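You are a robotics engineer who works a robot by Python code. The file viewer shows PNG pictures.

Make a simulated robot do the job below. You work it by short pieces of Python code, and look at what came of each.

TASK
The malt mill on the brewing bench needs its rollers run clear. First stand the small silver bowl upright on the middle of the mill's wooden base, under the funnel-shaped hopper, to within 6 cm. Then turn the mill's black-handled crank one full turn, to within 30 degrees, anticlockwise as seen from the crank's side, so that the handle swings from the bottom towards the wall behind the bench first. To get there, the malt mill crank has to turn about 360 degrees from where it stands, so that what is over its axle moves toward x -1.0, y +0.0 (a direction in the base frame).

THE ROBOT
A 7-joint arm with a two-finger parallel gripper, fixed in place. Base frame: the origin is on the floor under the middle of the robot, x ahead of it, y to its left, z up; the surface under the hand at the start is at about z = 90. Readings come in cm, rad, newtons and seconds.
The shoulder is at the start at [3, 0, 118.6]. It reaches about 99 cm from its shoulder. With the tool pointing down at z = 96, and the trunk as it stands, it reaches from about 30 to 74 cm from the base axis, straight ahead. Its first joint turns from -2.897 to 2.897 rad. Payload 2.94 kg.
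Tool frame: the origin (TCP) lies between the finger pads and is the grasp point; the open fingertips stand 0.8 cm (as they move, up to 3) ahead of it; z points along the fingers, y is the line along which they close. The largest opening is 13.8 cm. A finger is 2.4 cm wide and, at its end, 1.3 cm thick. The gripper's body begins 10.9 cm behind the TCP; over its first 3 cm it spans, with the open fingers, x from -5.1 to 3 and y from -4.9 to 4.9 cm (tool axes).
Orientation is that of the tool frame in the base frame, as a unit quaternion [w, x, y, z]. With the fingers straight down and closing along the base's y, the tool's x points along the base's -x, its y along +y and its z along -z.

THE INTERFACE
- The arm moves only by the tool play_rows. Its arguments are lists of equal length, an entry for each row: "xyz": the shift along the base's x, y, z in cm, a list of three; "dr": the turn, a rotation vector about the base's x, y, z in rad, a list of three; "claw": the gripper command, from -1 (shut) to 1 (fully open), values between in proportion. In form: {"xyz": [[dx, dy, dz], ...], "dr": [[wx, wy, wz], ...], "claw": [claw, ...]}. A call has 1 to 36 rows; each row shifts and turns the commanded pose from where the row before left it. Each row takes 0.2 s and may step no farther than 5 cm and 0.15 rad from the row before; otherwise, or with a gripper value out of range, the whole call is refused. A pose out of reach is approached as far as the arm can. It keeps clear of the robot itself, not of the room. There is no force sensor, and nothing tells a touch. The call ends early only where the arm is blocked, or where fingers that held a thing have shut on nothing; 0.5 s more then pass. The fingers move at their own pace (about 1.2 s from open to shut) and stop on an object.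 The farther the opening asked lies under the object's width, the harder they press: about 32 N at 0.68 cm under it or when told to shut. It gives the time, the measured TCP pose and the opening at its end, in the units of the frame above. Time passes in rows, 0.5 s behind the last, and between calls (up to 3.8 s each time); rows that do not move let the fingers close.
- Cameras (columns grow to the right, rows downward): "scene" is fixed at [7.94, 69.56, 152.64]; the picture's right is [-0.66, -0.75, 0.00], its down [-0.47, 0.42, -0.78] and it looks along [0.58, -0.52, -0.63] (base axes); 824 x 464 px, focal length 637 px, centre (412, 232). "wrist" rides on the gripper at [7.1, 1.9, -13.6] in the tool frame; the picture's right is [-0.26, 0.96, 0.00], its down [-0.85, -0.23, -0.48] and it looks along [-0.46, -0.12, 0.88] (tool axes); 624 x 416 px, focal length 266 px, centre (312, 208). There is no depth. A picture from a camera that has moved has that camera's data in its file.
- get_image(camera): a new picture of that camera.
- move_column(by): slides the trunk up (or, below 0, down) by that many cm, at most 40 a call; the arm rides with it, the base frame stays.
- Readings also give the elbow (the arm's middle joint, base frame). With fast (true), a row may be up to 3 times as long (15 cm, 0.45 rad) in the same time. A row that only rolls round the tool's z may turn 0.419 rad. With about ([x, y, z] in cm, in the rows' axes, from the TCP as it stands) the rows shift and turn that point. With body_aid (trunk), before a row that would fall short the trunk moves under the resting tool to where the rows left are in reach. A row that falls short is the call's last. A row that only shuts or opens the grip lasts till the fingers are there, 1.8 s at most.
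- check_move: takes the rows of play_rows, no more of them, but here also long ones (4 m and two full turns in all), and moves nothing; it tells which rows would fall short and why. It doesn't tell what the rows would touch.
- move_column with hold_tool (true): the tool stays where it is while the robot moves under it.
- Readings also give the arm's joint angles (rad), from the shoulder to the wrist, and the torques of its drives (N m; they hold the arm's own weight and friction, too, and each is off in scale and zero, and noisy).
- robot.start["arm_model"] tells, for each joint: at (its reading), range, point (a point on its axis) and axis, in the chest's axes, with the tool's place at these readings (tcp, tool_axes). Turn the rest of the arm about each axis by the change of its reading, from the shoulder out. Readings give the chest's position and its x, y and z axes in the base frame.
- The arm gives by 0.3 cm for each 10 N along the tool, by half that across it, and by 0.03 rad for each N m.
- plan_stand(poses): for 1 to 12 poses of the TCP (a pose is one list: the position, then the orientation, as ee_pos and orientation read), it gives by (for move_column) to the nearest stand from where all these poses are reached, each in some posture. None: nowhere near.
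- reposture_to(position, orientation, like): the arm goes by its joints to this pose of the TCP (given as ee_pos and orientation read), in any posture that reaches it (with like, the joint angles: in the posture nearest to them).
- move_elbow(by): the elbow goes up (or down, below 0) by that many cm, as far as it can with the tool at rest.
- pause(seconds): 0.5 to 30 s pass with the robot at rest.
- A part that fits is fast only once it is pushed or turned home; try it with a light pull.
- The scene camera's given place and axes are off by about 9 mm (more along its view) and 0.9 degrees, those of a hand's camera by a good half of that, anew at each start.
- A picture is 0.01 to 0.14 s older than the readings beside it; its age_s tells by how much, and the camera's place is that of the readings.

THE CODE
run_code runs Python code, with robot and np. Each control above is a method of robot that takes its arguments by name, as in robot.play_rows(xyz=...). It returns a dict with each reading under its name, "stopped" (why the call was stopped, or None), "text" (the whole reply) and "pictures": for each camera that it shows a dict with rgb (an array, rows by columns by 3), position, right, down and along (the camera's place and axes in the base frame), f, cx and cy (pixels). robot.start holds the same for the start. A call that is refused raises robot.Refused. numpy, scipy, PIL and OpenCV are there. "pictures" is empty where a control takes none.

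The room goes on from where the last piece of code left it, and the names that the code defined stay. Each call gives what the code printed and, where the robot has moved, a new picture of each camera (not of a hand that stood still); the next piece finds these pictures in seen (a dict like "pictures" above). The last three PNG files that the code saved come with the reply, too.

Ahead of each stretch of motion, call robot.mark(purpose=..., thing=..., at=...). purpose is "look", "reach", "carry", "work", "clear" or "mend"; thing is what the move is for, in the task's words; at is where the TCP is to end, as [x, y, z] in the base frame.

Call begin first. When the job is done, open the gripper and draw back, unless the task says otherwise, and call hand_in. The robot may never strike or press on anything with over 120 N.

Request:
begin()

```text
The code runs in /workdir/runs/start0.
t: 0.0
ee_pos: [44.7, -6.49, 117.04]
orientation: [0.0, 0.0, 1.0, 0.0]
grip_width: 13.81
joint angles: [-0.028, 0.141, -0.202, 1.803, 0.03, 1.201, -0.183]
joint torques: [0.19, -13.03, -0.59, -9.32, -0.07, 0.05, 0.02]
elbow: [11.52, -0.25, 153.84]
trunk travel left (down, up): [-40.6, 4.7]
chest position: [0.06, -0.07, 118.63]
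chest axes: [[1.0, 0.0, 0.0], [0.0, 1.0, 0.0], [0.0, 0.0, 1.0]]
at 0 s; pictures: scene, wrist
```

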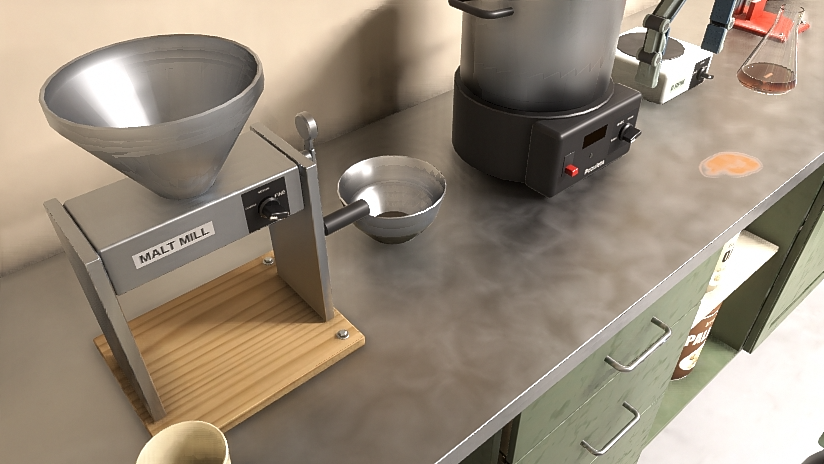

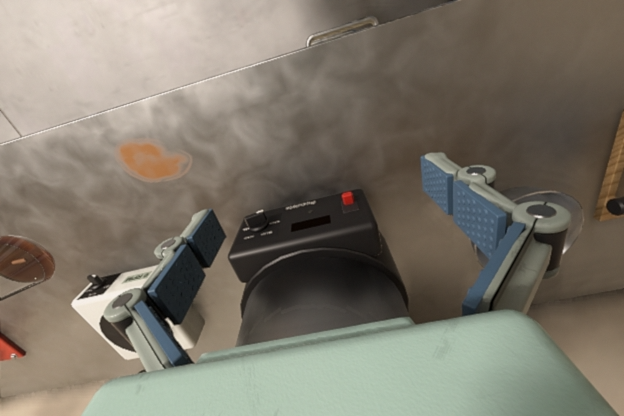

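```python
s=robot.start
print(s.keys())
for k,v in s.items():
    if k not in('pictures',): print(k,v)
for c,p in s['pictures'].items():
    print(c,{k:v for k,v in p.items() if k!='rgb'})
from PIL import Image
im=Image.fromarray(s['pictures']['scene']['rgb'])
im.crop((0,20,460,464)).resize((1380,1332),Image.LANCZOS).save('a.png')
im.crop((230,90,470,270)).resize((1440,1080),Image.LANCZOS).save('b.png')
Image.fromarray(s['pictures']['wrist']['rgb']).resize((1560,1040),Image.LANCZOS).save('c.png')
```

```text
dict_keys(['stopped', 'text', 't', 'ee_pos', 'orientation', 'grip_width', 'joint angles', 'joint torques', 'elbow', 'trunk travel left (down, up)', 'chest position', 'chest axes', 'pictures', 'arm_model'])
stopped None
text t: 0.0
ee_pos: [44.7, -6.49, 117.04]
orientation: [0.0, 0.0, 1.0, 0.0]
grip_width: 13.81
joint angles: [-0.028, 0.141, -0.202, 1.803, 0.03, 1.201, -0.183]
joint torques: [0.19, -13.03, -0.59, -9.32, -0.07, 0.05, 0.02]
elbow: [11.52, -0.25, 153.84]
trunk travel left (down, up): [-40.6, 4.7]
chest position: [0.06, -0.07, 118.63]
chest axes: [[1.0, 0.0, 0.0], [0.0, 1.0, 0.0], [0.0, 0.0, 1.0]]
t 0.0
ee_pos [44.7, -6.49, 117.04]
orientation [0.0, 0.0, 1.0, 0.0]
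grip_width 13.81
joint angles [-0.028, 0.141, -0.202, 1.803, 0.03, 1.201, -0.183]
joint torques [0.19, -13.03, -0.59, -9.32, -0.07, 0.05, 0.02]
elbow [11.52, -0.25, 153.84]
trunk travel left (down, up) [-40.6, 4.7]
chest position [0.06, -0.07, 118.63]
chest axes [[1.0, 0.0, 0.0], [0.0, 1.0, 0.0], [0.0, 0.0, 1.0]]
arm_model {'at': [-0.0288, 0.1412, -0.20298, 1.80345, 0.03054, 1.19991, -0.18326], 'range': [[-2.86234, 2.86234], [-1.46608, 2.05949], [-2.56563, 2.56563], [0.03491, 2.56563], [-2.86234, 2.86234], [-2.00713, 2.00713], [-3.00197, 3.00197]], 'point': [[3.0, 0.0, -14.0], [3.0, 0.0, 0.0], [4.52, 0.04, 10.69], [11.4, -0.45, 35.17], [22.9, -2.48, 34.3], [44.71, -6.52, 25.67], [44.71, -6.52, 18.67]], 'axis': [[0.0, 0.0, -1.0], [-0.0287, 0.9996, 0.0], [0.1407, 0.004, 0.99], [0.1714, 0.9848, -0.0284], [0.9164, -0.1699, -0.3624], [0.1823, 0.9832, 0.0], [0.0, 0.0, -1.0]], 'slides': [False, False, False, False, False, False, False], 'tcp': [44.71, -6.52, -1.53], 'tool_axes': [[-1.0, 0.0001, 0.0], [0.0001, 1.0, 0.0], [0.0, 0.0, -1.0]]}
scene {'position': array([  7.94,  69.56, 152.64]), 'right': array([-0.664 , -0.7478,  0.    ]), 'down': array([-0.4688,  0.4162, -0.7791]), 'along': array([ 0.5826, -0.5173, -0.6269]), 'f': 637.4, 'cx': 412.0, 'cy': 232.0, 'age_s': 0.043}
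wrist {'position': array([ 37.67,  -4.53, 130.64]), 'right': array([2.632e-01, 9.647e-01, 8.000e-04]), 'down': array([ 0.8481, -0.2317,  0.4766]), 'along': array([ 0.46  , -0.1247, -0.8791]), 'f': 266.5, 'cx': 312.0, 'cy': 208.0, 'age_s': 0.034}
at 0 s; pictures: a.png, b.png, c.png
```

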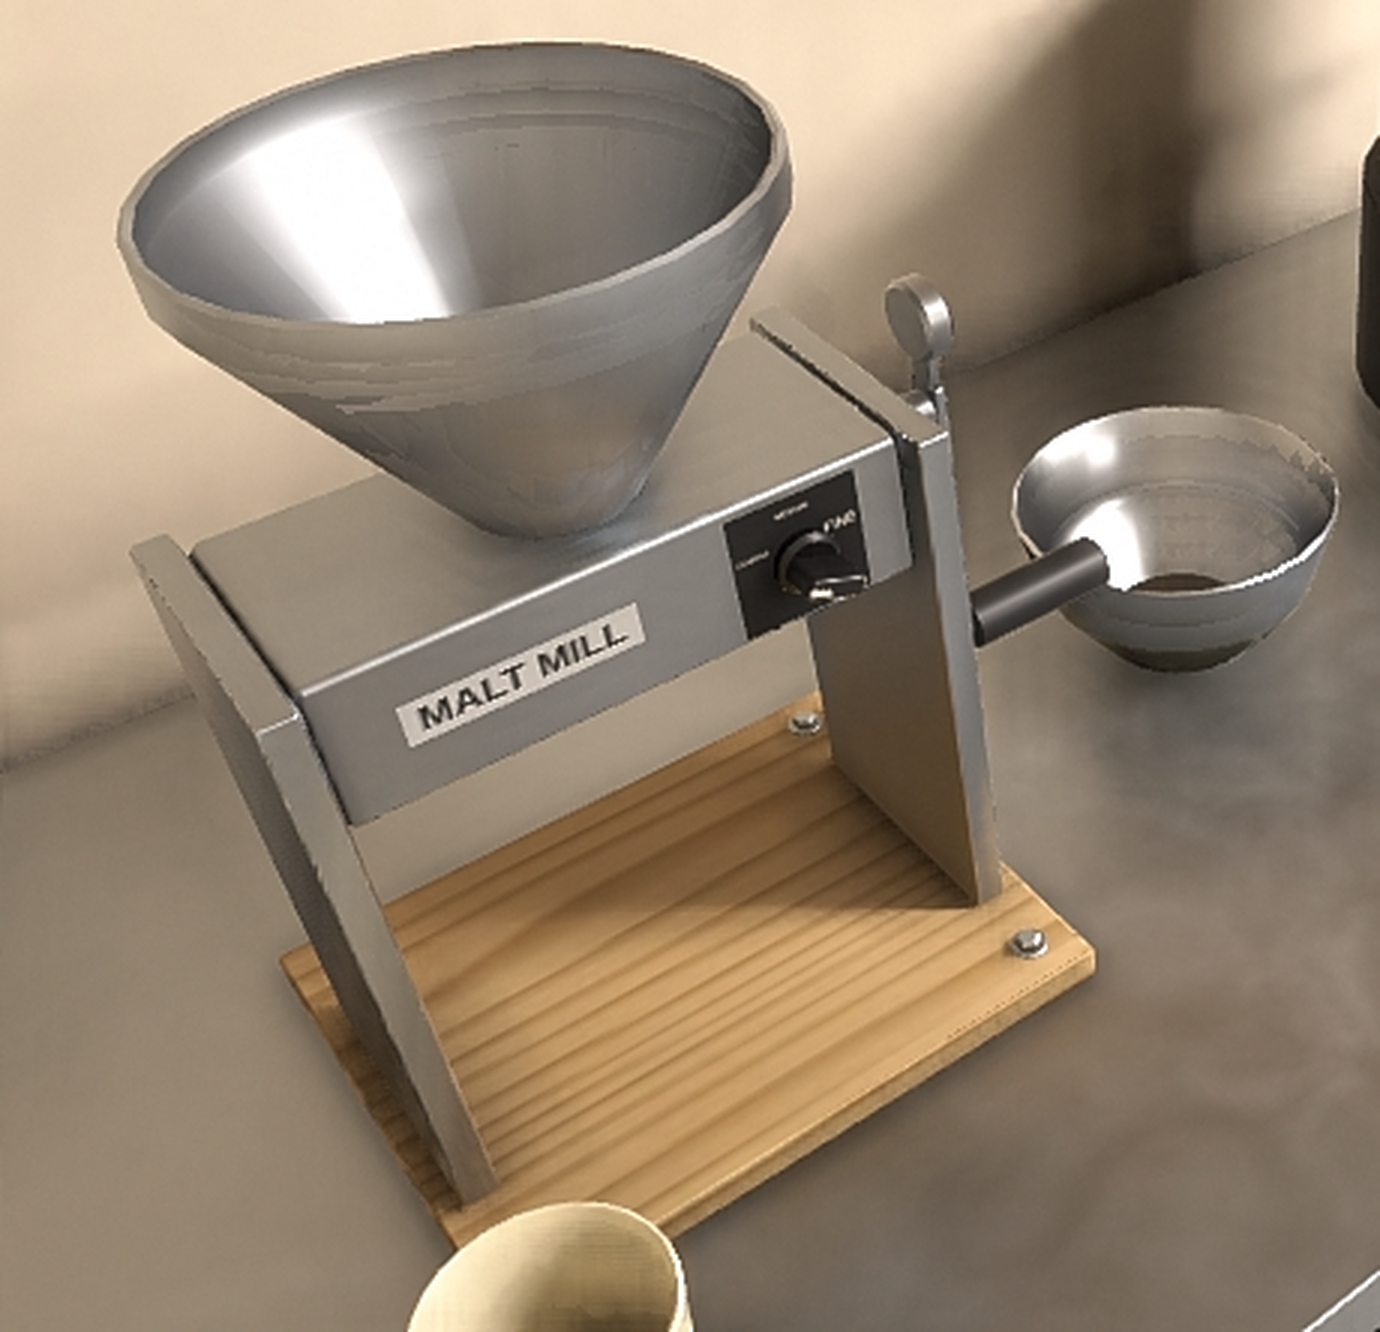

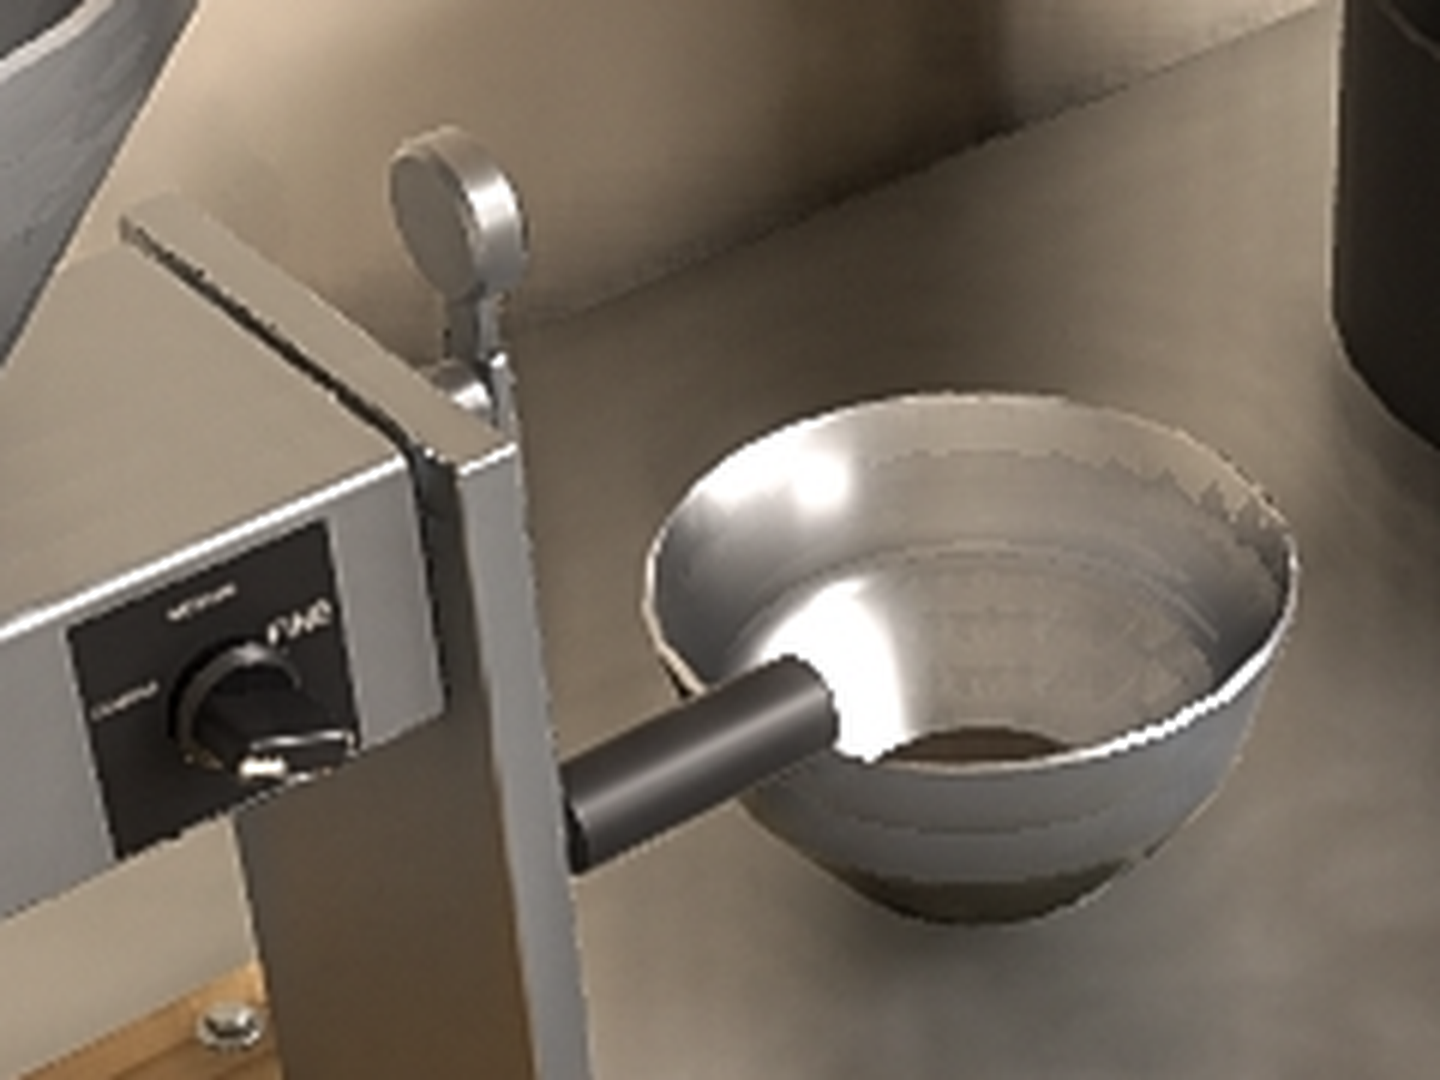

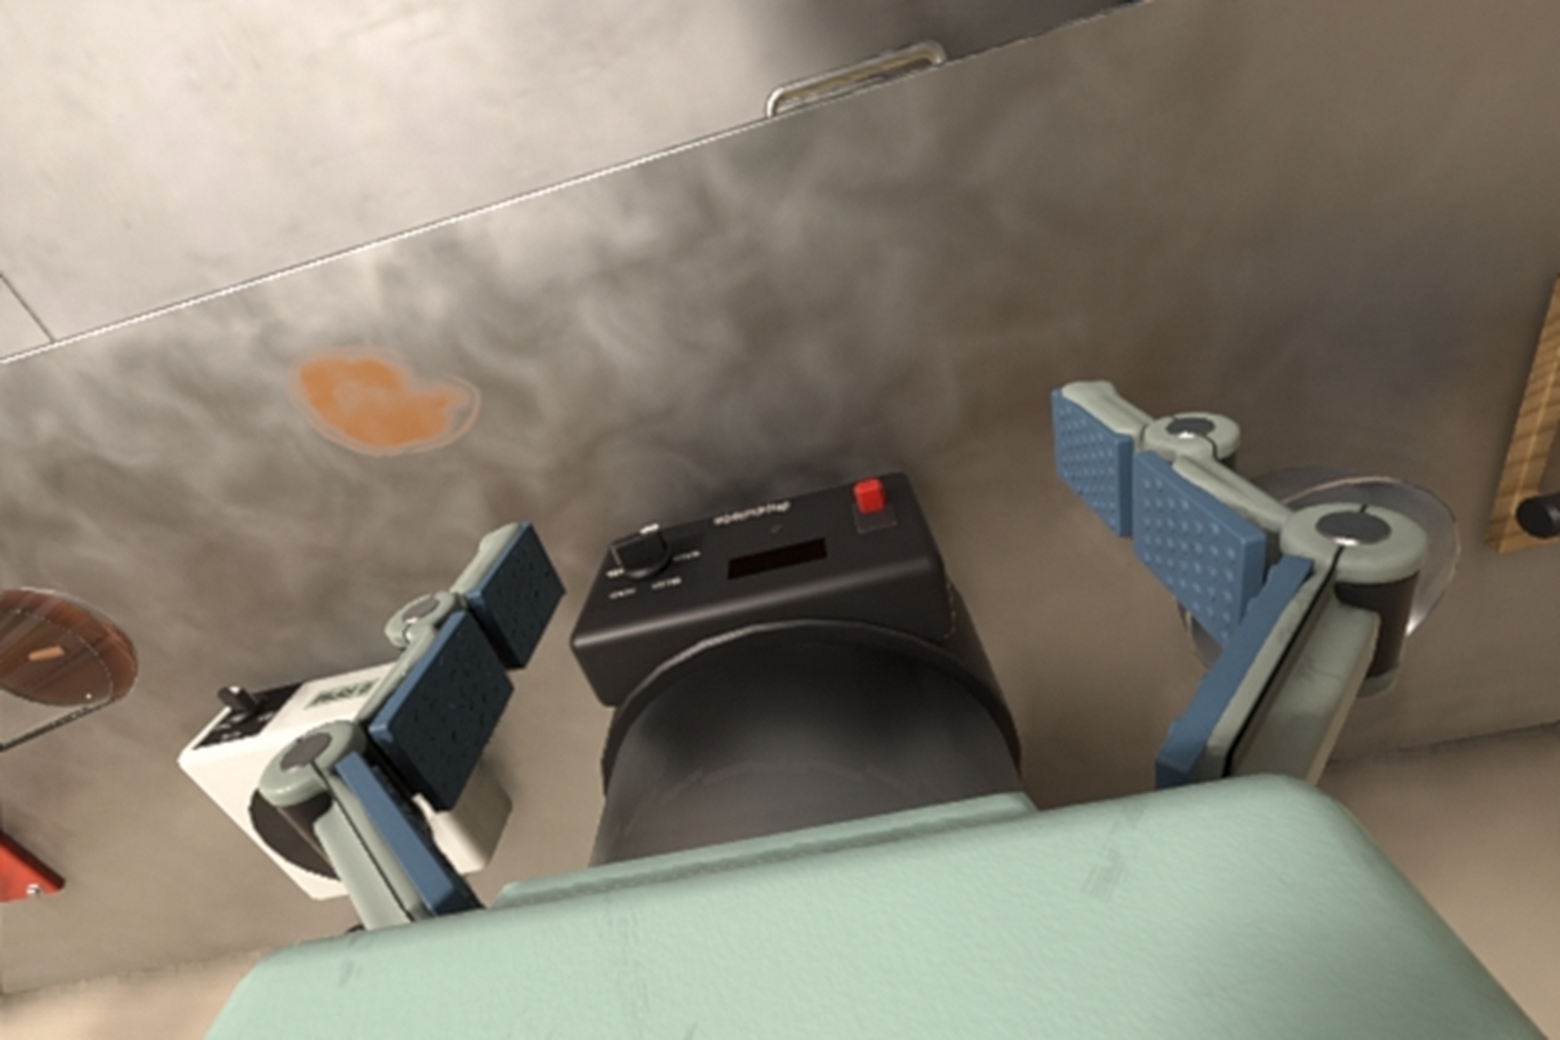

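```python
np.set_printoptions(precision=2,suppress=True)
S0=s['pictures']['scene'];W0=s['pictures']['wrist']
def ray(p,u,v):
    d=np.array(p['along'])+np.array(p['right'])*(u-p['cx'])/p['f']+np.array(p['down'])*(v-p['cy'])/p['f']
    return np.array(p['position'],float),d/np.linalg.norm(d)
def hit(p,u,v,val,ax=2):
    o,d=ray(p,u,v);return o+d*(val-o[ax])/d[ax]
def proj(p,X):
    r=np.array(X,float)-p['position'];z=r@p['along']
    return np.stack([p['cx']+p['f']*(r@p['right'])/z,p['cy']+p['f']*(r@p['down'])/z],-1)
def tri(*obs):
    A=np.zeros((3,3));b=np.zeros(3);R=[]
    for p,u,v in obs:
        o,d=ray(p,u,v);M=np.eye(3)-np.outer(d,d);A+=M;b+=M@o;R.append((M,o))
    X=np.linalg.solve(A,b);return X,[round(float(np.linalg.norm(M@(X-o))),2) for M,o in R]
print('red button',tri((S0,573,171),(W0,869/2.5,490/2.5)))
print('stain',tri((S0,730,163),(W0,385/2.5,402/2.5)))
print('handle end',tri((S0,365,207),(W0,1537/2.5,517/2.5)))
A=lambda u,v:(u/3,v/3+20)
for n,uv in dict(FR=(1096,950),BL=(279,958),FL=(456,1245),postR_fl=(979,905),postR_fr=(1000,893),postR_bl=(833,765),postL_fl=(468,1203),postL_fr=(497,1190)).items():
    print(n,hit(S0,*A(*uv),91.5))
print('FR bottom',hit(S0,*A(1094,971),90))
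for uv in [(437,463),(823,155)]:print('edge',hit(S0,*uv,90))
for uv in [(0,144),(458,1)]:print('edge',hit(W0,*uv,90))
for uv in [(0,276),(450,91)]:print('wall',hit(S0,*uv,90))
print('W base corner',hit(W0,1490/2.5,548/2.5,90))
print('bowl bottom front',hit(S0,394,244,90))
for z in (95,96,97,98,99):
  print(z,[hit(S0,230+u/6,90+v/6,z) for u,v in [(645,590),(1298,570),(960,392),(970,773)]])
```

```text
red button (array([53.7 , -4.09, 98.22]), [0.38, 0.38])
stain (array([ 41.85, -29.86,  94.46]), [1.73, 1.73])
handle end (array([ 63.51,  28.41, 101.12]), [0.39, 0.39])
FR [52.83 37.63 91.5 ]
BL [75.36 63.68 91.5 ]
FL [57.14 63.99 91.5 ]
postR_fl [58.24 39.82 91.5 ]
postR_fr [58.21 38.72 91.5 ]
postR_bl [70.11 39.72 91.5 ]
postL_fl [58.56 62.89 91.5 ]
postL_fr [58.38 61.84 91.5 ]
FR bottom [53.05 37.65 90.  ]
edge [34.58 42.29 90.  ]
edge [ 32.76 -53.86  90.  ]
edge [ 35.55 -53.51  90.  ]
edge [35.89 14.47 90.  ]
wall [98.07 69.08 90.  ]
wall [ 97.06 -20.56  90.  ]
W base corner [74.42 37.79 90.  ]
bowl bottom front [65.79 21.88 90.  ]
95 [array([77.52, 23.49, 95.  ]), array([66.79, 10.02, 95.  ]), array([79.49, 11.02, 95.  ]), array([65.83, 22.18, 95.  ])]
96 [array([76.31, 24.29, 96.  ]), array([65.77, 11.05, 96.  ]), array([78.25, 12.03, 96.  ]), array([64.83, 23.01, 96.  ])]
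97 [array([75.11, 25.09, 97.  ]), array([64.75, 12.08, 97.  ]), array([77.01, 13.05, 97.  ]), array([63.82, 23.83, 97.  ])]
98 [array([73.9 , 25.89, 98.  ]), array([63.73, 13.11, 98.  ]), array([75.77, 14.06, 98.  ]), array([62.82, 24.65, 98.  ])]
99 [array([72.69, 26.69, 99.  ]), array([62.71, 14.15, 99.  ]), array([74.53, 15.08, 99.  ]), array([61.81, 25.47, 99.  ])]
at 0 s; pictures: none, as the robot has not moved
```

```python
from PIL import ImageDraw
def zoom(p,box,k,name,pts=None,grid=20,gain=1.0):
    a=np.clip(255*(p['rgb']/255.)**(1/gain),0,255).astype(np.uint8)
    im=Image.fromarray(a).crop(box).resize(((box[2]-box[0])*k,(box[3]-box[1])*k),Image.BICUBIC)
    d=ImageDraw.Draw(im)
    if grid:
        for u in range(-(-box[0]//grid)*grid,box[2],grid):
            d.text(((u-box[0])*k+2,2),str(u),fill=(0,255,255))
            for v in range(-(-box[1]//grid)*grid,box[3],grid):
                x,y=(u-box[0])*k,(v-box[1])*k
                d.line([x-3,y,x+3,y],fill=(0,255,255));d.line([x,y-3,x,y+3],fill=(0,255,255))
        for v in range(-(-box[1]//grid)*grid,box[3],grid): d.text((2,(v-box[1])*k+2),str(v),fill=(0,255,255))
    if pts is not None:
        for u,v in pts:
            x,y=(u-box[0])*k,(v-box[1])*k;d.ellipse([x-2,y-2,x+2,y+2],fill=(255,0,0))
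    im.save(name)
zoom(S0,(560,0,824,200),6,'a.png')
zoom(S0,(430,0,660,210),6,'b.png',gain=1.6)
zoom(W0,(0,120,400,380),4,'c.png',gain=1.4)
for z in (98,100,102):print('cup',z,[hit(S0,u,v,z) for u,v in [(137,463),(230,463),(195,421)]])
print('post top',hit(S0,230+460/6,90+478/6,58.24,0),hit(S0,*A(262,735),58.5,0))
print('housing',[hit(S0,*A(u,v),59,0) for u,v in [(302,695),(352,825),(893,440),(912,565)]])
print('knob',hit(S0,*A(840,588),56,0),hit(S0,*A(808,562),59,0))
```

```text
cup 98 [array([49.96, 66.93, 98.  ]), array([44.13, 60.37, 98.  ]), array([50.59, 60.69, 98.  ])]
cup 100 [array([ 48.42,  67.02, 100.  ]), array([ 42.81,  60.71, 100.  ]), array([ 49.03,  61.01, 100.  ])]
cup 102 [array([ 46.88,  67.12, 102.  ]), array([ 41.48,  61.04, 102.  ]), array([ 47.47,  61.34, 102.  ])]
post top [ 58.24  39.96 115.11] [ 58.5   63.08 115.01]
housing [array([ 59. ,  61.6, 115.4]), array([ 59.  ,  61.66, 110.02]), array([ 59.  ,  40.56, 115.39]), array([ 59.  ,  40.46, 109.79])]
knob [ 56.    45.07 112.76] [ 59.    44.62 111.98]
at 0 s; pictures: a.png, b.png, c.png
```

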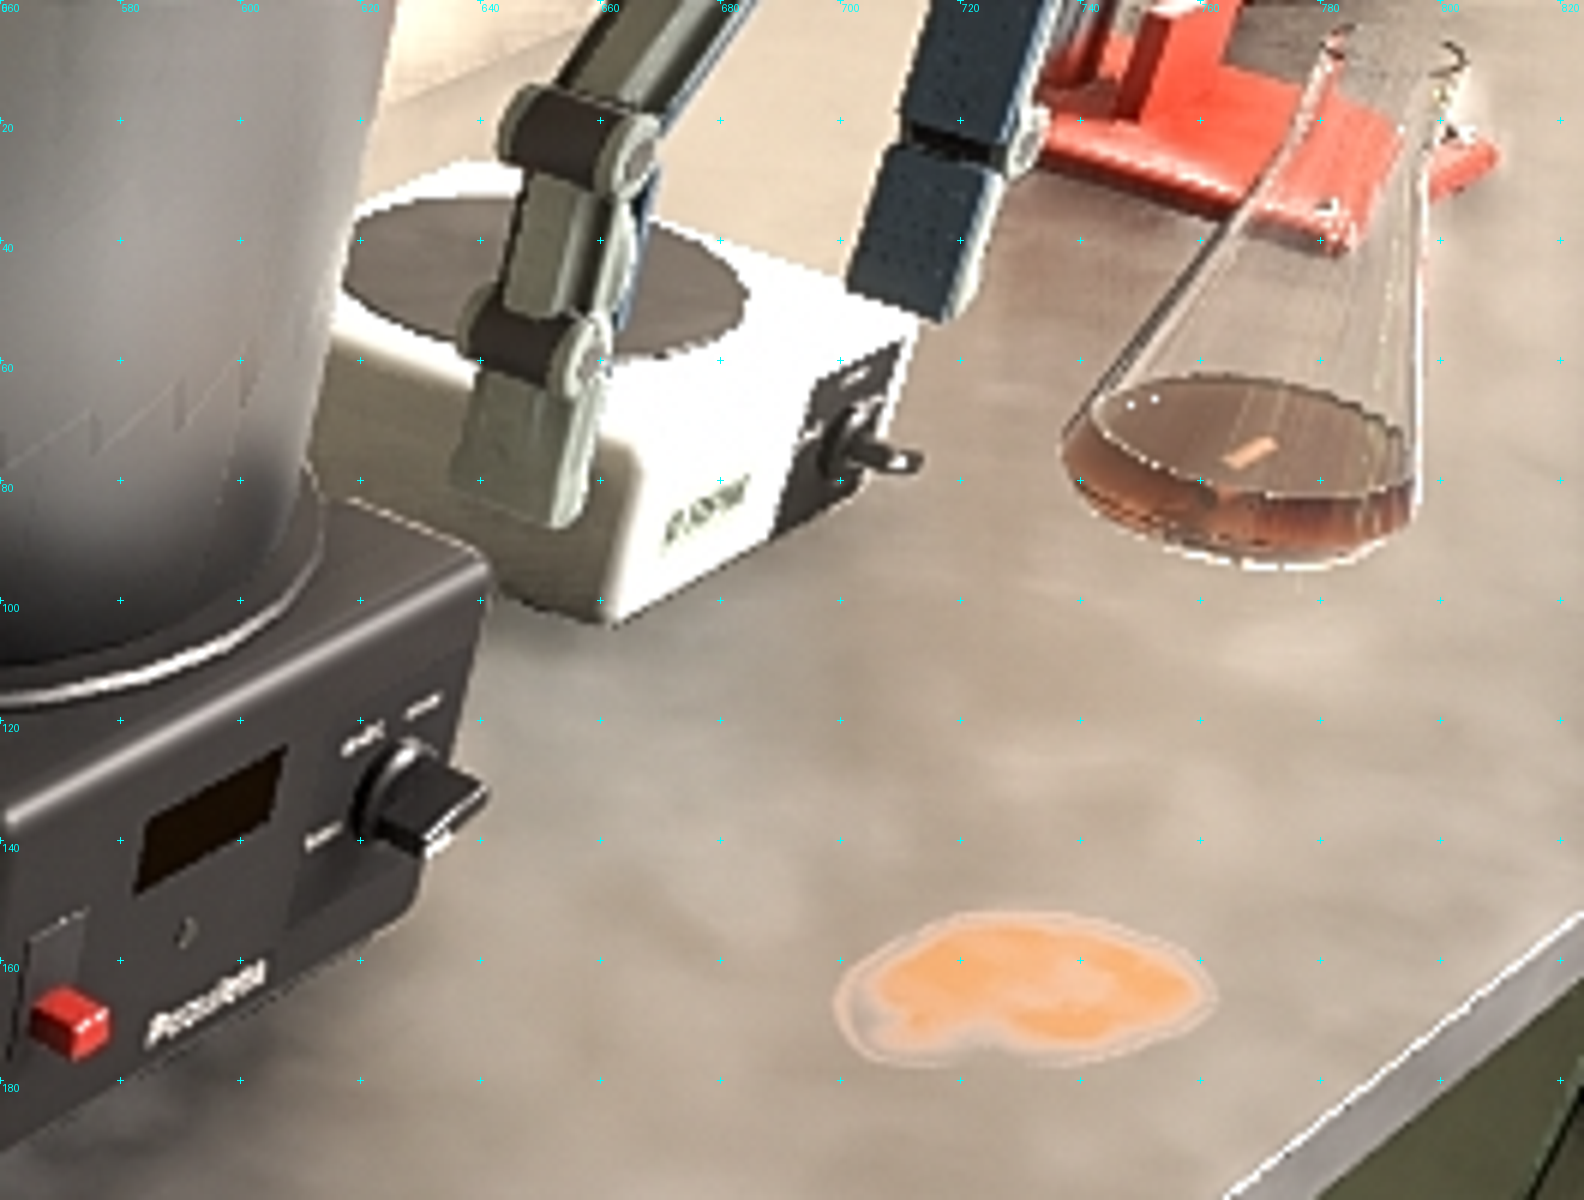

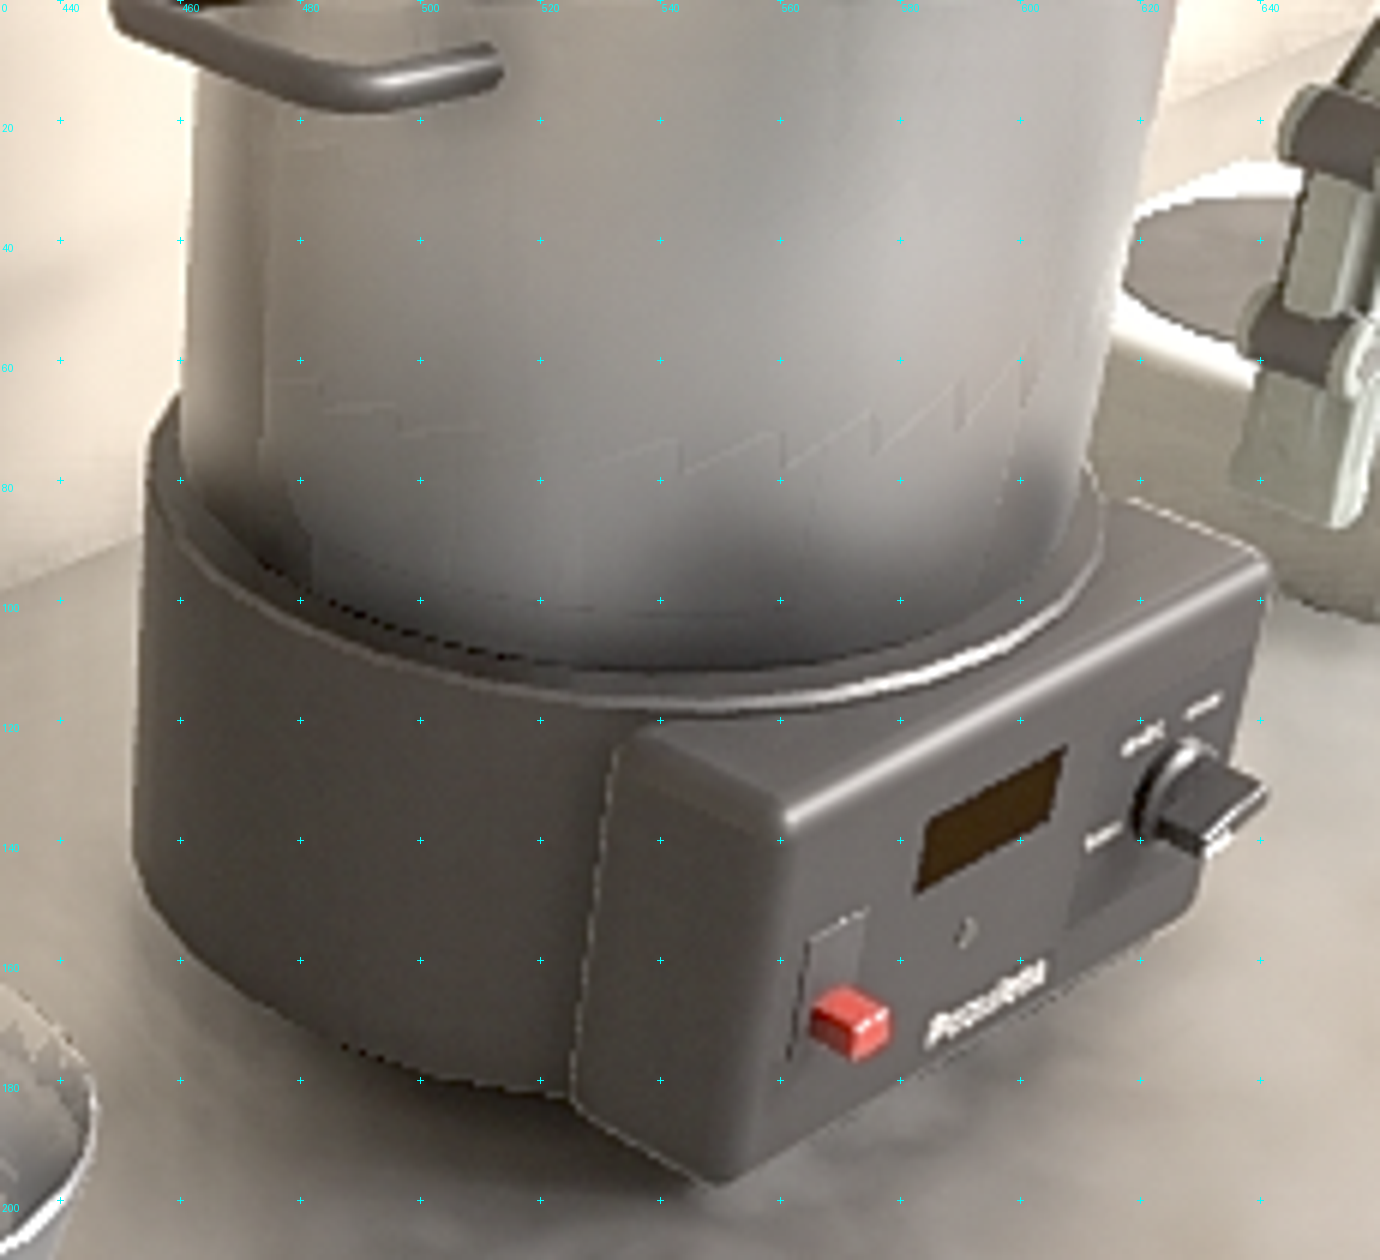

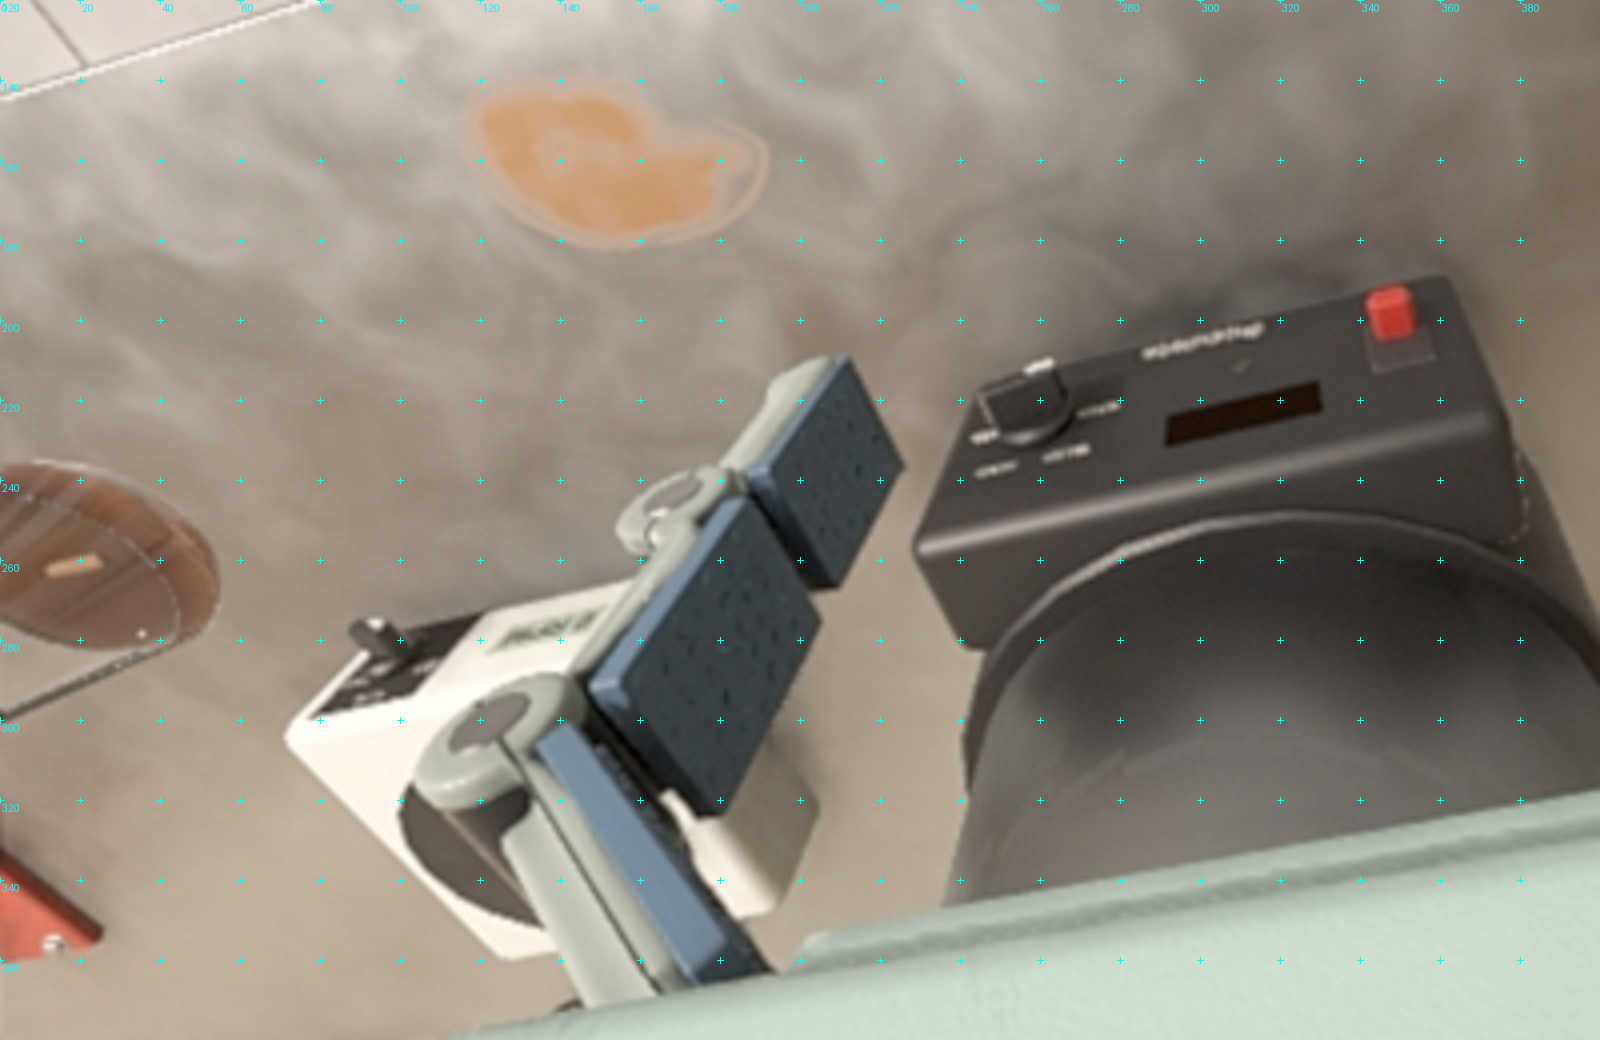

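```python
from scipy.spatial.transform import Rotation as Ro
from scipy.optimize import least_squares
def Rq(q):return Ro.from_quat([q[1],q[2],q[3],q[0]])
views={'S':(S0,None),'W0':(W0,Rq(s['orientation']).as_matrix())}
def cam(name,e):
    p,Rt=views[name];q=dict(p)
    if Rt is None: dp=e[0:3];dR=Ro.from_rotvec(e[3:6]).as_matrix()
    else: dp=Rt@e[6:9];dR=Ro.from_rotvec(Rt@e[9:12]).as_matrix()
    q['position']=p['position']+dp
    for k in('right','down','along'):q[k]=dR@p[k]
    return q
P={'dTL':{'S':(584.5,136.7),'W0':(330.5,222.5)},'dTR':{'S':(608,124),'W0':(291.2,231.8)},
'dBR':{'S':(605,136.3),'W0':(291.8,223.8)},'dBL':{'S':(582.3,149),'W0':(329.8,215)},
'bar':{'S':(768.5,75.5),'W0':(18.7,261.3)},'stain':{'S':(738,163),'W0':(143,158)},
'l1':{'S':(613.7,139.3),'W0':(274.7,222.2)},'l2':{'S':(620.3,123.3),'W0':(266.5,233.2)},'l3':{'S':(630.5,117.6),'W0':(249,237)},
'p1':{'S':(710,56.7),'W0':(77.2,299.7)},'p2':{'S':(688.5,89.5),'W0':(121.7,273)}}
T0=(np.array(s['ee_pos']),Rq(s['orientation']).as_matrix())
# finger-tip pad corners: view, tool pose, sx, y, pixel
F=[('S',T0,-1,-6.9,(701,48.3)),('S',T0,1,-6.9,(717,53.7)),('W0',T0,-1,-6.9,(226.2,236.5)),('W0',T0,1,-6.9,(212,208.7)),('W0',T0,1,6.9,(420.5,157)),('W0',T0,-1,6.9,(423,190))]
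edge=[('S',(437,463)),('S',(823,152.5)),('S',(765,199)),('W0',(0,144.5)),('W0',(76,121)),('W0',(458,1))]
wall=[('S',(0,277)),('S',(450,91)),('S',(630,15.5)),('W0',(622,289.5)),('W0',(535,304))]
vert=[('S',A(262,735),A(468,1203)),('S',(230+460/6,90+478/6),A(979,905))]
def solve():
    names=list(P)
    x0=np.r_[np.zeros(12),90,35.5,97,1.15,0.8,np.concatenate([tri(*[(views[v][0],*uv) for v,uv in P[n].items()])[0] for n in names])]
    def res(x,show=False):
        e=x[:12];zb,xe,xw,fx,fz=x[12:17];X=dict(zip(names,x[17:].reshape(-1,3)))
        C={v:cam(v,e) for v in views};r=[]
        r+=list(e[0:3]/.7)+list(e[3:6]/.011)+list(e[6:9]/.35)+list(e[9:12]/.006)+[(zb-90)/.5,(fx-1.15)/.1,(fz-.8)/.15]
        for n in names:
            for v,uv in P[n].items():
                d=proj(C[v],X[n])-uv;r+=list(d/.8)
                if show and np.abs(d).max()>1.2:print(n,v,d)
        r.append((X['stain'][2]-zb)/.1)
        for v,T,sx,y,uv in F:
            d=proj(C[v],T[0]+T[1]@[sx*fx,y,fz])-uv;r+=list(d/1.2)
            if show:print('F',v,d)
        for v,uv in edge:r.append((hit(C[v],*uv,zb)[0]-xe)/.2)
        for v,uv in wall:r.append((hit(C[v],*uv,zb)[0]-xw)/.5)
        for v,a,b in vert:
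            n=np.cross(ray(C[v],*a)[1],ray(C[v],*b)[1]);r.append(n[2]/np.linalg.norm(n)/.006)
        return np.array(r)
    o=least_squares(res,x0,loss='soft_l1');res(o.x,True)
    print('cost',o.cost,'S',o.x[:3],np.degrees(o.x[3:6]),'W',o.x[6:9],np.degrees(o.x[9:12]),o.x[12:17])
    return o.x[:12],o.x[12],dict(zip(names,o.x[17:].reshape(-1,3)))
E,zb,X=solve()
Sc,Wc=cam('S',E),cam('W0',E)
print('handle end',tri((Sc,365,207),(Wc,1537/2.5,517/2.5)))
for n,uv in dict(FR=(1096,950),BL=(279,958),FL=(456,1245),postR_fl=(979,905),postR_fr=(1000,893),postR_bl=(833,765),postL_fl=(468,1203),postL_fr=(497,1190)).items():
    print(n,hit(Sc,*A(*uv),zb+1.5))
print('W base corner',hit(Wc,1490/2.5,548/2.5,zb))
B=lambda u,v:(230+u/6,90+v/6)
rim=[('S',B(*p)) for p in [(645,590),(665,525),(750,443),(850,403),(960,392),(1080,400),(1180,430),(1270,500),(1298,570),(1280,640),(1215,715),(1100,757),(970,773),(880,768),(670,665)]]+[('W0',(u/2.5,v/2.5)) for u,v in [(1290,495),(1340,479),(1400,480),(1445,505),(1459,550),(1440,600),(1410,635),(1188,620)]]
def fitrim():
    C={v:cam(v,E) for v in views}
    f=lambda x:[np.linalg.norm(hit(C[v],*uv,x[2])[:2]-x[:2])-x[3] for v,uv in rim]
    o=least_squares(f,[69,19,98,8]);print(o.x,np.array(f(o.x)));return o.x
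bw=fitrim()
# profile from silhouette
for uv in [(1255,720),(1235,770),(1190,820),(1140,865),(1080,905),(985,925),(880,900),(830,868),(740,800)]:
    print(uv,[ (z,round(float(np.linalg.norm(hit(Sc,*B(*uv),z)[:2]-bw[:2])),1)) for z in range(90,99)])
```

```text
F S [-0.14 -0.46]
F S [-0.24 -0.36]
F W0 [-0.11 -0.37]
F W0 [0.02 0.05]
F W0 [-0.13 -0.26]
F W0 [0.02 0.09]
cost 8.941789048713325 S [ 0.79 -0.13 -0.62] [0.61 0.6  1.13] W [ 0.68 -0.09 -1.3 ] [ 0.14 -0.07 -0.07] [89.73 34.96 95.96  1.15  0.82]
handle end (array([ 64.22,  30.36, 100.24]), [0.06, 0.06])
FR [52.75 39.61 91.23]
BL [74.4  65.59 91.23]
FL [56.65 65.54 91.23]
postR_fl [57.98 41.87 91.23]
postR_fr [57.97 40.8  91.23]
postR_bl [69.51 42.06 91.23]
postL_fl [58.05 64.48 91.23]
postL_fr [57.88 63.44 91.23]
W base corner [75.11 39.22 89.73]
[69.21 21.75 97.2   8.07] [-0.01 -0.06  0.09  0.19 -0.    0.02  0.05 -0.05 -0.07 -0.08  0.17 -0.01
 -0.04  0.01  0.06  0.09  0.1   0.01 -0.01 -0.05 -0.11 -0.07 -0.22]
(1255, 720) [(90, 7.9), (91, 7.4), (92, 7.1), (93, 7.1), (94, 7.2), (95, 7.6), (96, 8.2), (97, 8.9), (98, 9.7)]
(1235, 770) [(90, 6.7), (91, 6.6), (92, 6.7), (93, 7.0), (94, 7.5), (95, 8.2), (96, 9.0), (97, 9.9), (98, 10.8)]
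(1190, 820) [(90, 5.5), (91, 5.8), (92, 6.3), (93, 7.0), (94, 7.8), (95, 8.8), (96, 9.8), (97, 10.8), (98, 11.9)]
(1140, 865) [(90, 4.9), (91, 5.7), (92, 6.5), (93, 7.5), (94, 8.5), (95, 9.6), (96, 10.7), (97, 11.8), (98, 12.9)]
(1080, 905) [(90, 5.0), (91, 6.0), (92, 7.1), (93, 8.2), (94, 9.3), (95, 10.5), (96, 11.6), (97, 12.7), (98, 13.9)]
(985, 925) [(90, 5.0), (91, 6.2), (92, 7.4), (93, 8.5), (94, 9.7), (95, 10.8), (96, 12.0), (97, 13.2), (98, 14.3)]
(880, 900) [(90, 4.7), (91, 5.7), (92, 6.8), (93, 7.9), (94, 9.0), (95, 10.1), (96, 11.3), (97, 12.4), (98, 13.6)]
(830, 868) [(90, 4.7), (91, 5.4), (92, 6.3), (93, 7.2), (94, 8.3), (95, 9.3), (96, 10.4), (97, 11.6), (98, 12.7)]
(740, 800) [(90, 6.2), (91, 6.2), (92, 6.4), (93, 6.9), (94, 7.5), (95, 8.3), (96, 9.2), (97, 10.2), (98, 11.2)]
at 0 s; pictures: none, as the robot has not moved
```

```python
hop=[A(*p) for p in [(117,235),(150,170),(250,103),(400,55),(550,42),(680,55),(760,100),(790,155),(760,205),(650,275),(500,318),(350,335),(220,325),(140,285)]]
def fithop(cx):
    f=lambda x:[np.linalg.norm(hit(Sc,*uv,x[1])[:2]-[cx,x[0]])-x[2] for uv in hop]
    o=least_squares(f,[52,127,10]);print(o.x,np.array(f(o.x)))
fithop(63.8)
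def ori(t,az=0):
    t=np.radians(t);z=np.array([np.sin(t),0,-np.cos(t)]);x=np.array([0,-1.,0])
    return Ro.from_euler('z',az,degrees=True)*Ro.from_matrix(np.c_[x,np.cross(z,x),z])
def quat(R):q=R.as_quat();return [float(q[3]),*map(float,q[:3])]
cl=lambda w:float(np.clip(w/13.8*2-1,-1,1))
cur=dict(p=np.array(s['ee_pos']),R=Rq(s['orientation']),c=1.0)
from scipy.interpolate import PchipInterpolator
from scipy.spatial.transform import Slerp
def path(wps,v=3.0,w=0.11,n=None):
    ps=np.array([cur['p']]+[np.array(a[0],float) for a in wps]);Rs=[cur['R']]+[a[1] for a in wps];cs=[cur['c']]+[a[2] for a in wps]
    d=np.r_[0,np.cumsum([max(np.linalg.norm(ps[i+1]-ps[i])/v,(Rs[i+1]*Rs[i].inv()).magnitude()/w,.3) for i in range(len(wps))])]
    n=n or int(np.ceil(d[-1]))+2
    wt=np.minimum(1,np.minimum(np.arange(1,n+1),np.arange(n,0,-1))/3.);u=np.minimum(np.cumsum(wt)/wt.sum()*d[-1],d[-1])
    sl=Slerp(d,Ro.concatenate(Rs));pp=PchipInterpolator(d,ps)
    return [(pp(t),sl(t),float(np.interp(t,d,cs))) for t in u]
def rows(tr):
    p,R=cur['p'],cur['R'];o=dict(xyz=[],dr=[],claw=[])
    for a,b,c in tr:
        o['xyz'].append((np.array(a)-p).tolist());o['dr'].append((b*R.inv()).as_rotvec().tolist());o['claw'].append(c);p,R=np.array(a,float),b
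    return o
def play(tr,**k):
    global last
    r=robot.play_rows(**rows(tr),**k);last=r;print(r['text'])
    cur.update(p=np.array(tr[-1][0],float),R=tr[-1][1],c=tr[-1][2])
    print('err',np.array(r['ee_pos'])-cur['p'],np.degrees((Rq(r['orientation'])*cur['R'].inv()).as_rotvec()),r['stopped'])
    if r['stopped']:cur.update(p=np.array(r['ee_pos']),R=Rq(r['orientation']))
    return r
Rg=ori(24)
print(robot.check_move(**rows([([56.5,21.5,108],Rg,0),([61.1,21.5,97.7],Rg,0),([58,19.5,101],Rg,0),([42,24,102],Rg,0),([40,50,102],Rg,0),([55,52.5,99.5],Rg,0)]))['text'])
```

```text
[ 52.73 126.36   9.51] [-0.09 -0.16 -0.03  0.18  0.01  0.07 -0.23  0.09  0.03  0.   -0.11  0.02
  0.19  0.04]
every row is in reach
at 0 s; pictures: scene, wrist
```

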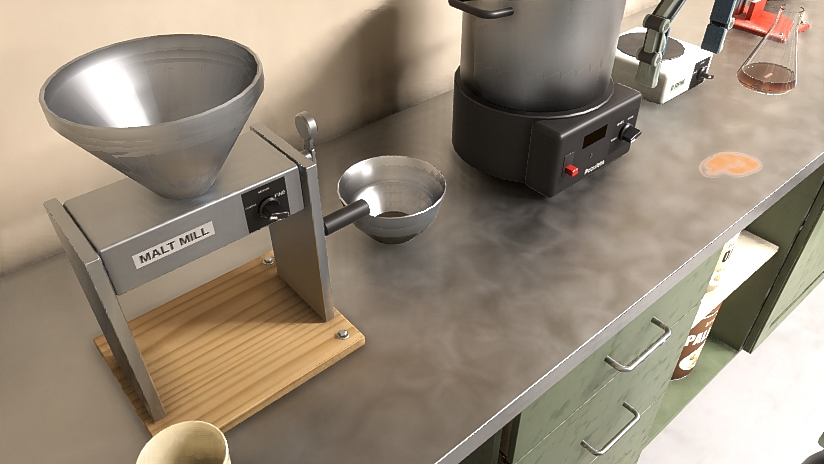

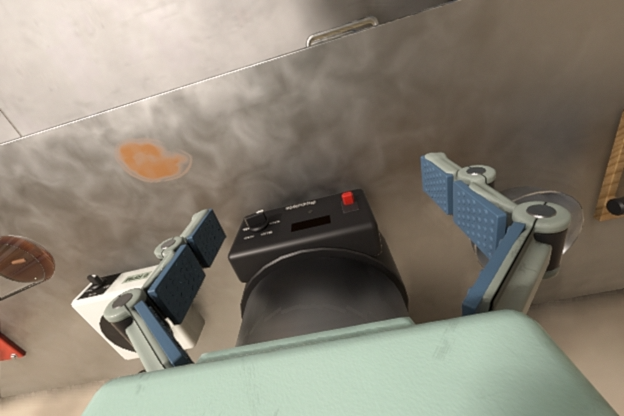

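```python
pre=[56.9,21.3,107.0]
robot.mark(purpose='reach',thing='small silver bowl',at=[61.1,21.4,97.7])
r1=play(path([([49,10,114.5],Ro.from_rotvec((Rg*cur['R'].inv()).as_rotvec()*.6)*cur['R'],cl(9)),(pre,Rg,cl(6))]))
```

```text
t: 3.9
ee_pos: [56.89, 21.32, 107.16]
orientation: [-0.148, 0.692, -0.691, 0.148]
grip_width: 6.13
joint angles: [-0.356, 0.419, 0.133, 1.796, -0.436, 0.59, -0.78]
joint torques: [-0.17, -16.92, -0.48, -8.88, -0.45, -0.46, 0.07]
elbow: [19.53, 6.79, 150.1]
joints allow a turn about the tool's z of: [4.887, -2.618]
trunk travel left (down, up): [-40.6, 4.7]
chest position: [0.05, -0.08, 118.63]
chest axes: [[1.0, 0.0, 0.0002], [0.0, 1.0, 0.0001], [-0.0002, -0.0001, 1.0]]
err [-0.01  0.02  0.16] [-0.02 -0.16  0.08] None
at 4 s; pictures: scene, wrist
```

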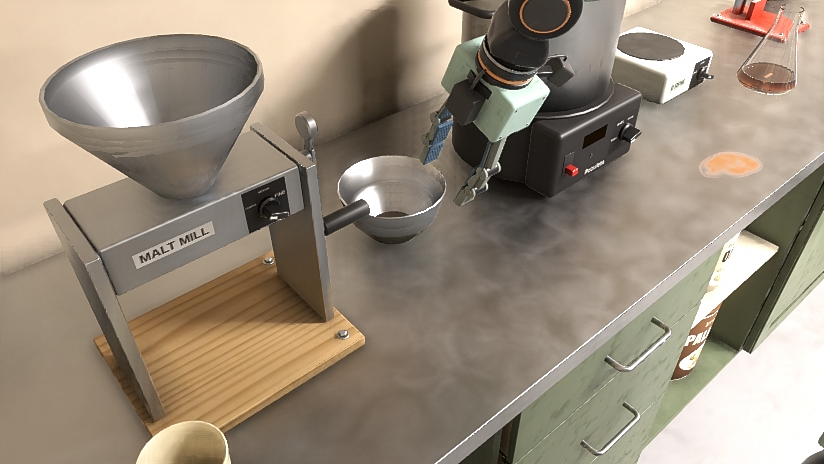

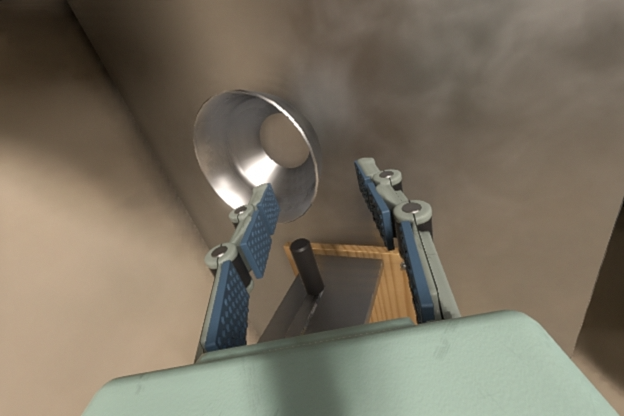

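```python
W1=seen['wrist'];S1=seen['scene'];views['W1']=(W1,Rq(r1['orientation']).as_matrix())
circ=lambda b:np.array([[b[0]+b[3]*np.cos(a),b[1]+b[3]*np.sin(a),b[2]] for a in np.linspace(0,6.28,30)])
zoom(W1,(180,70,440,350),5,'a.png',pts=proj(cam('W1',E),circ(bw)),gain=1.3)
zoom(W1,(250,225,430,345),9,'b.png',gain=1.7)
zoom(S1,(400,0,600,220),6,'c.png',gain=1.3)
```

```text
at 4 s; pictures: a.png, b.png, c.png
```

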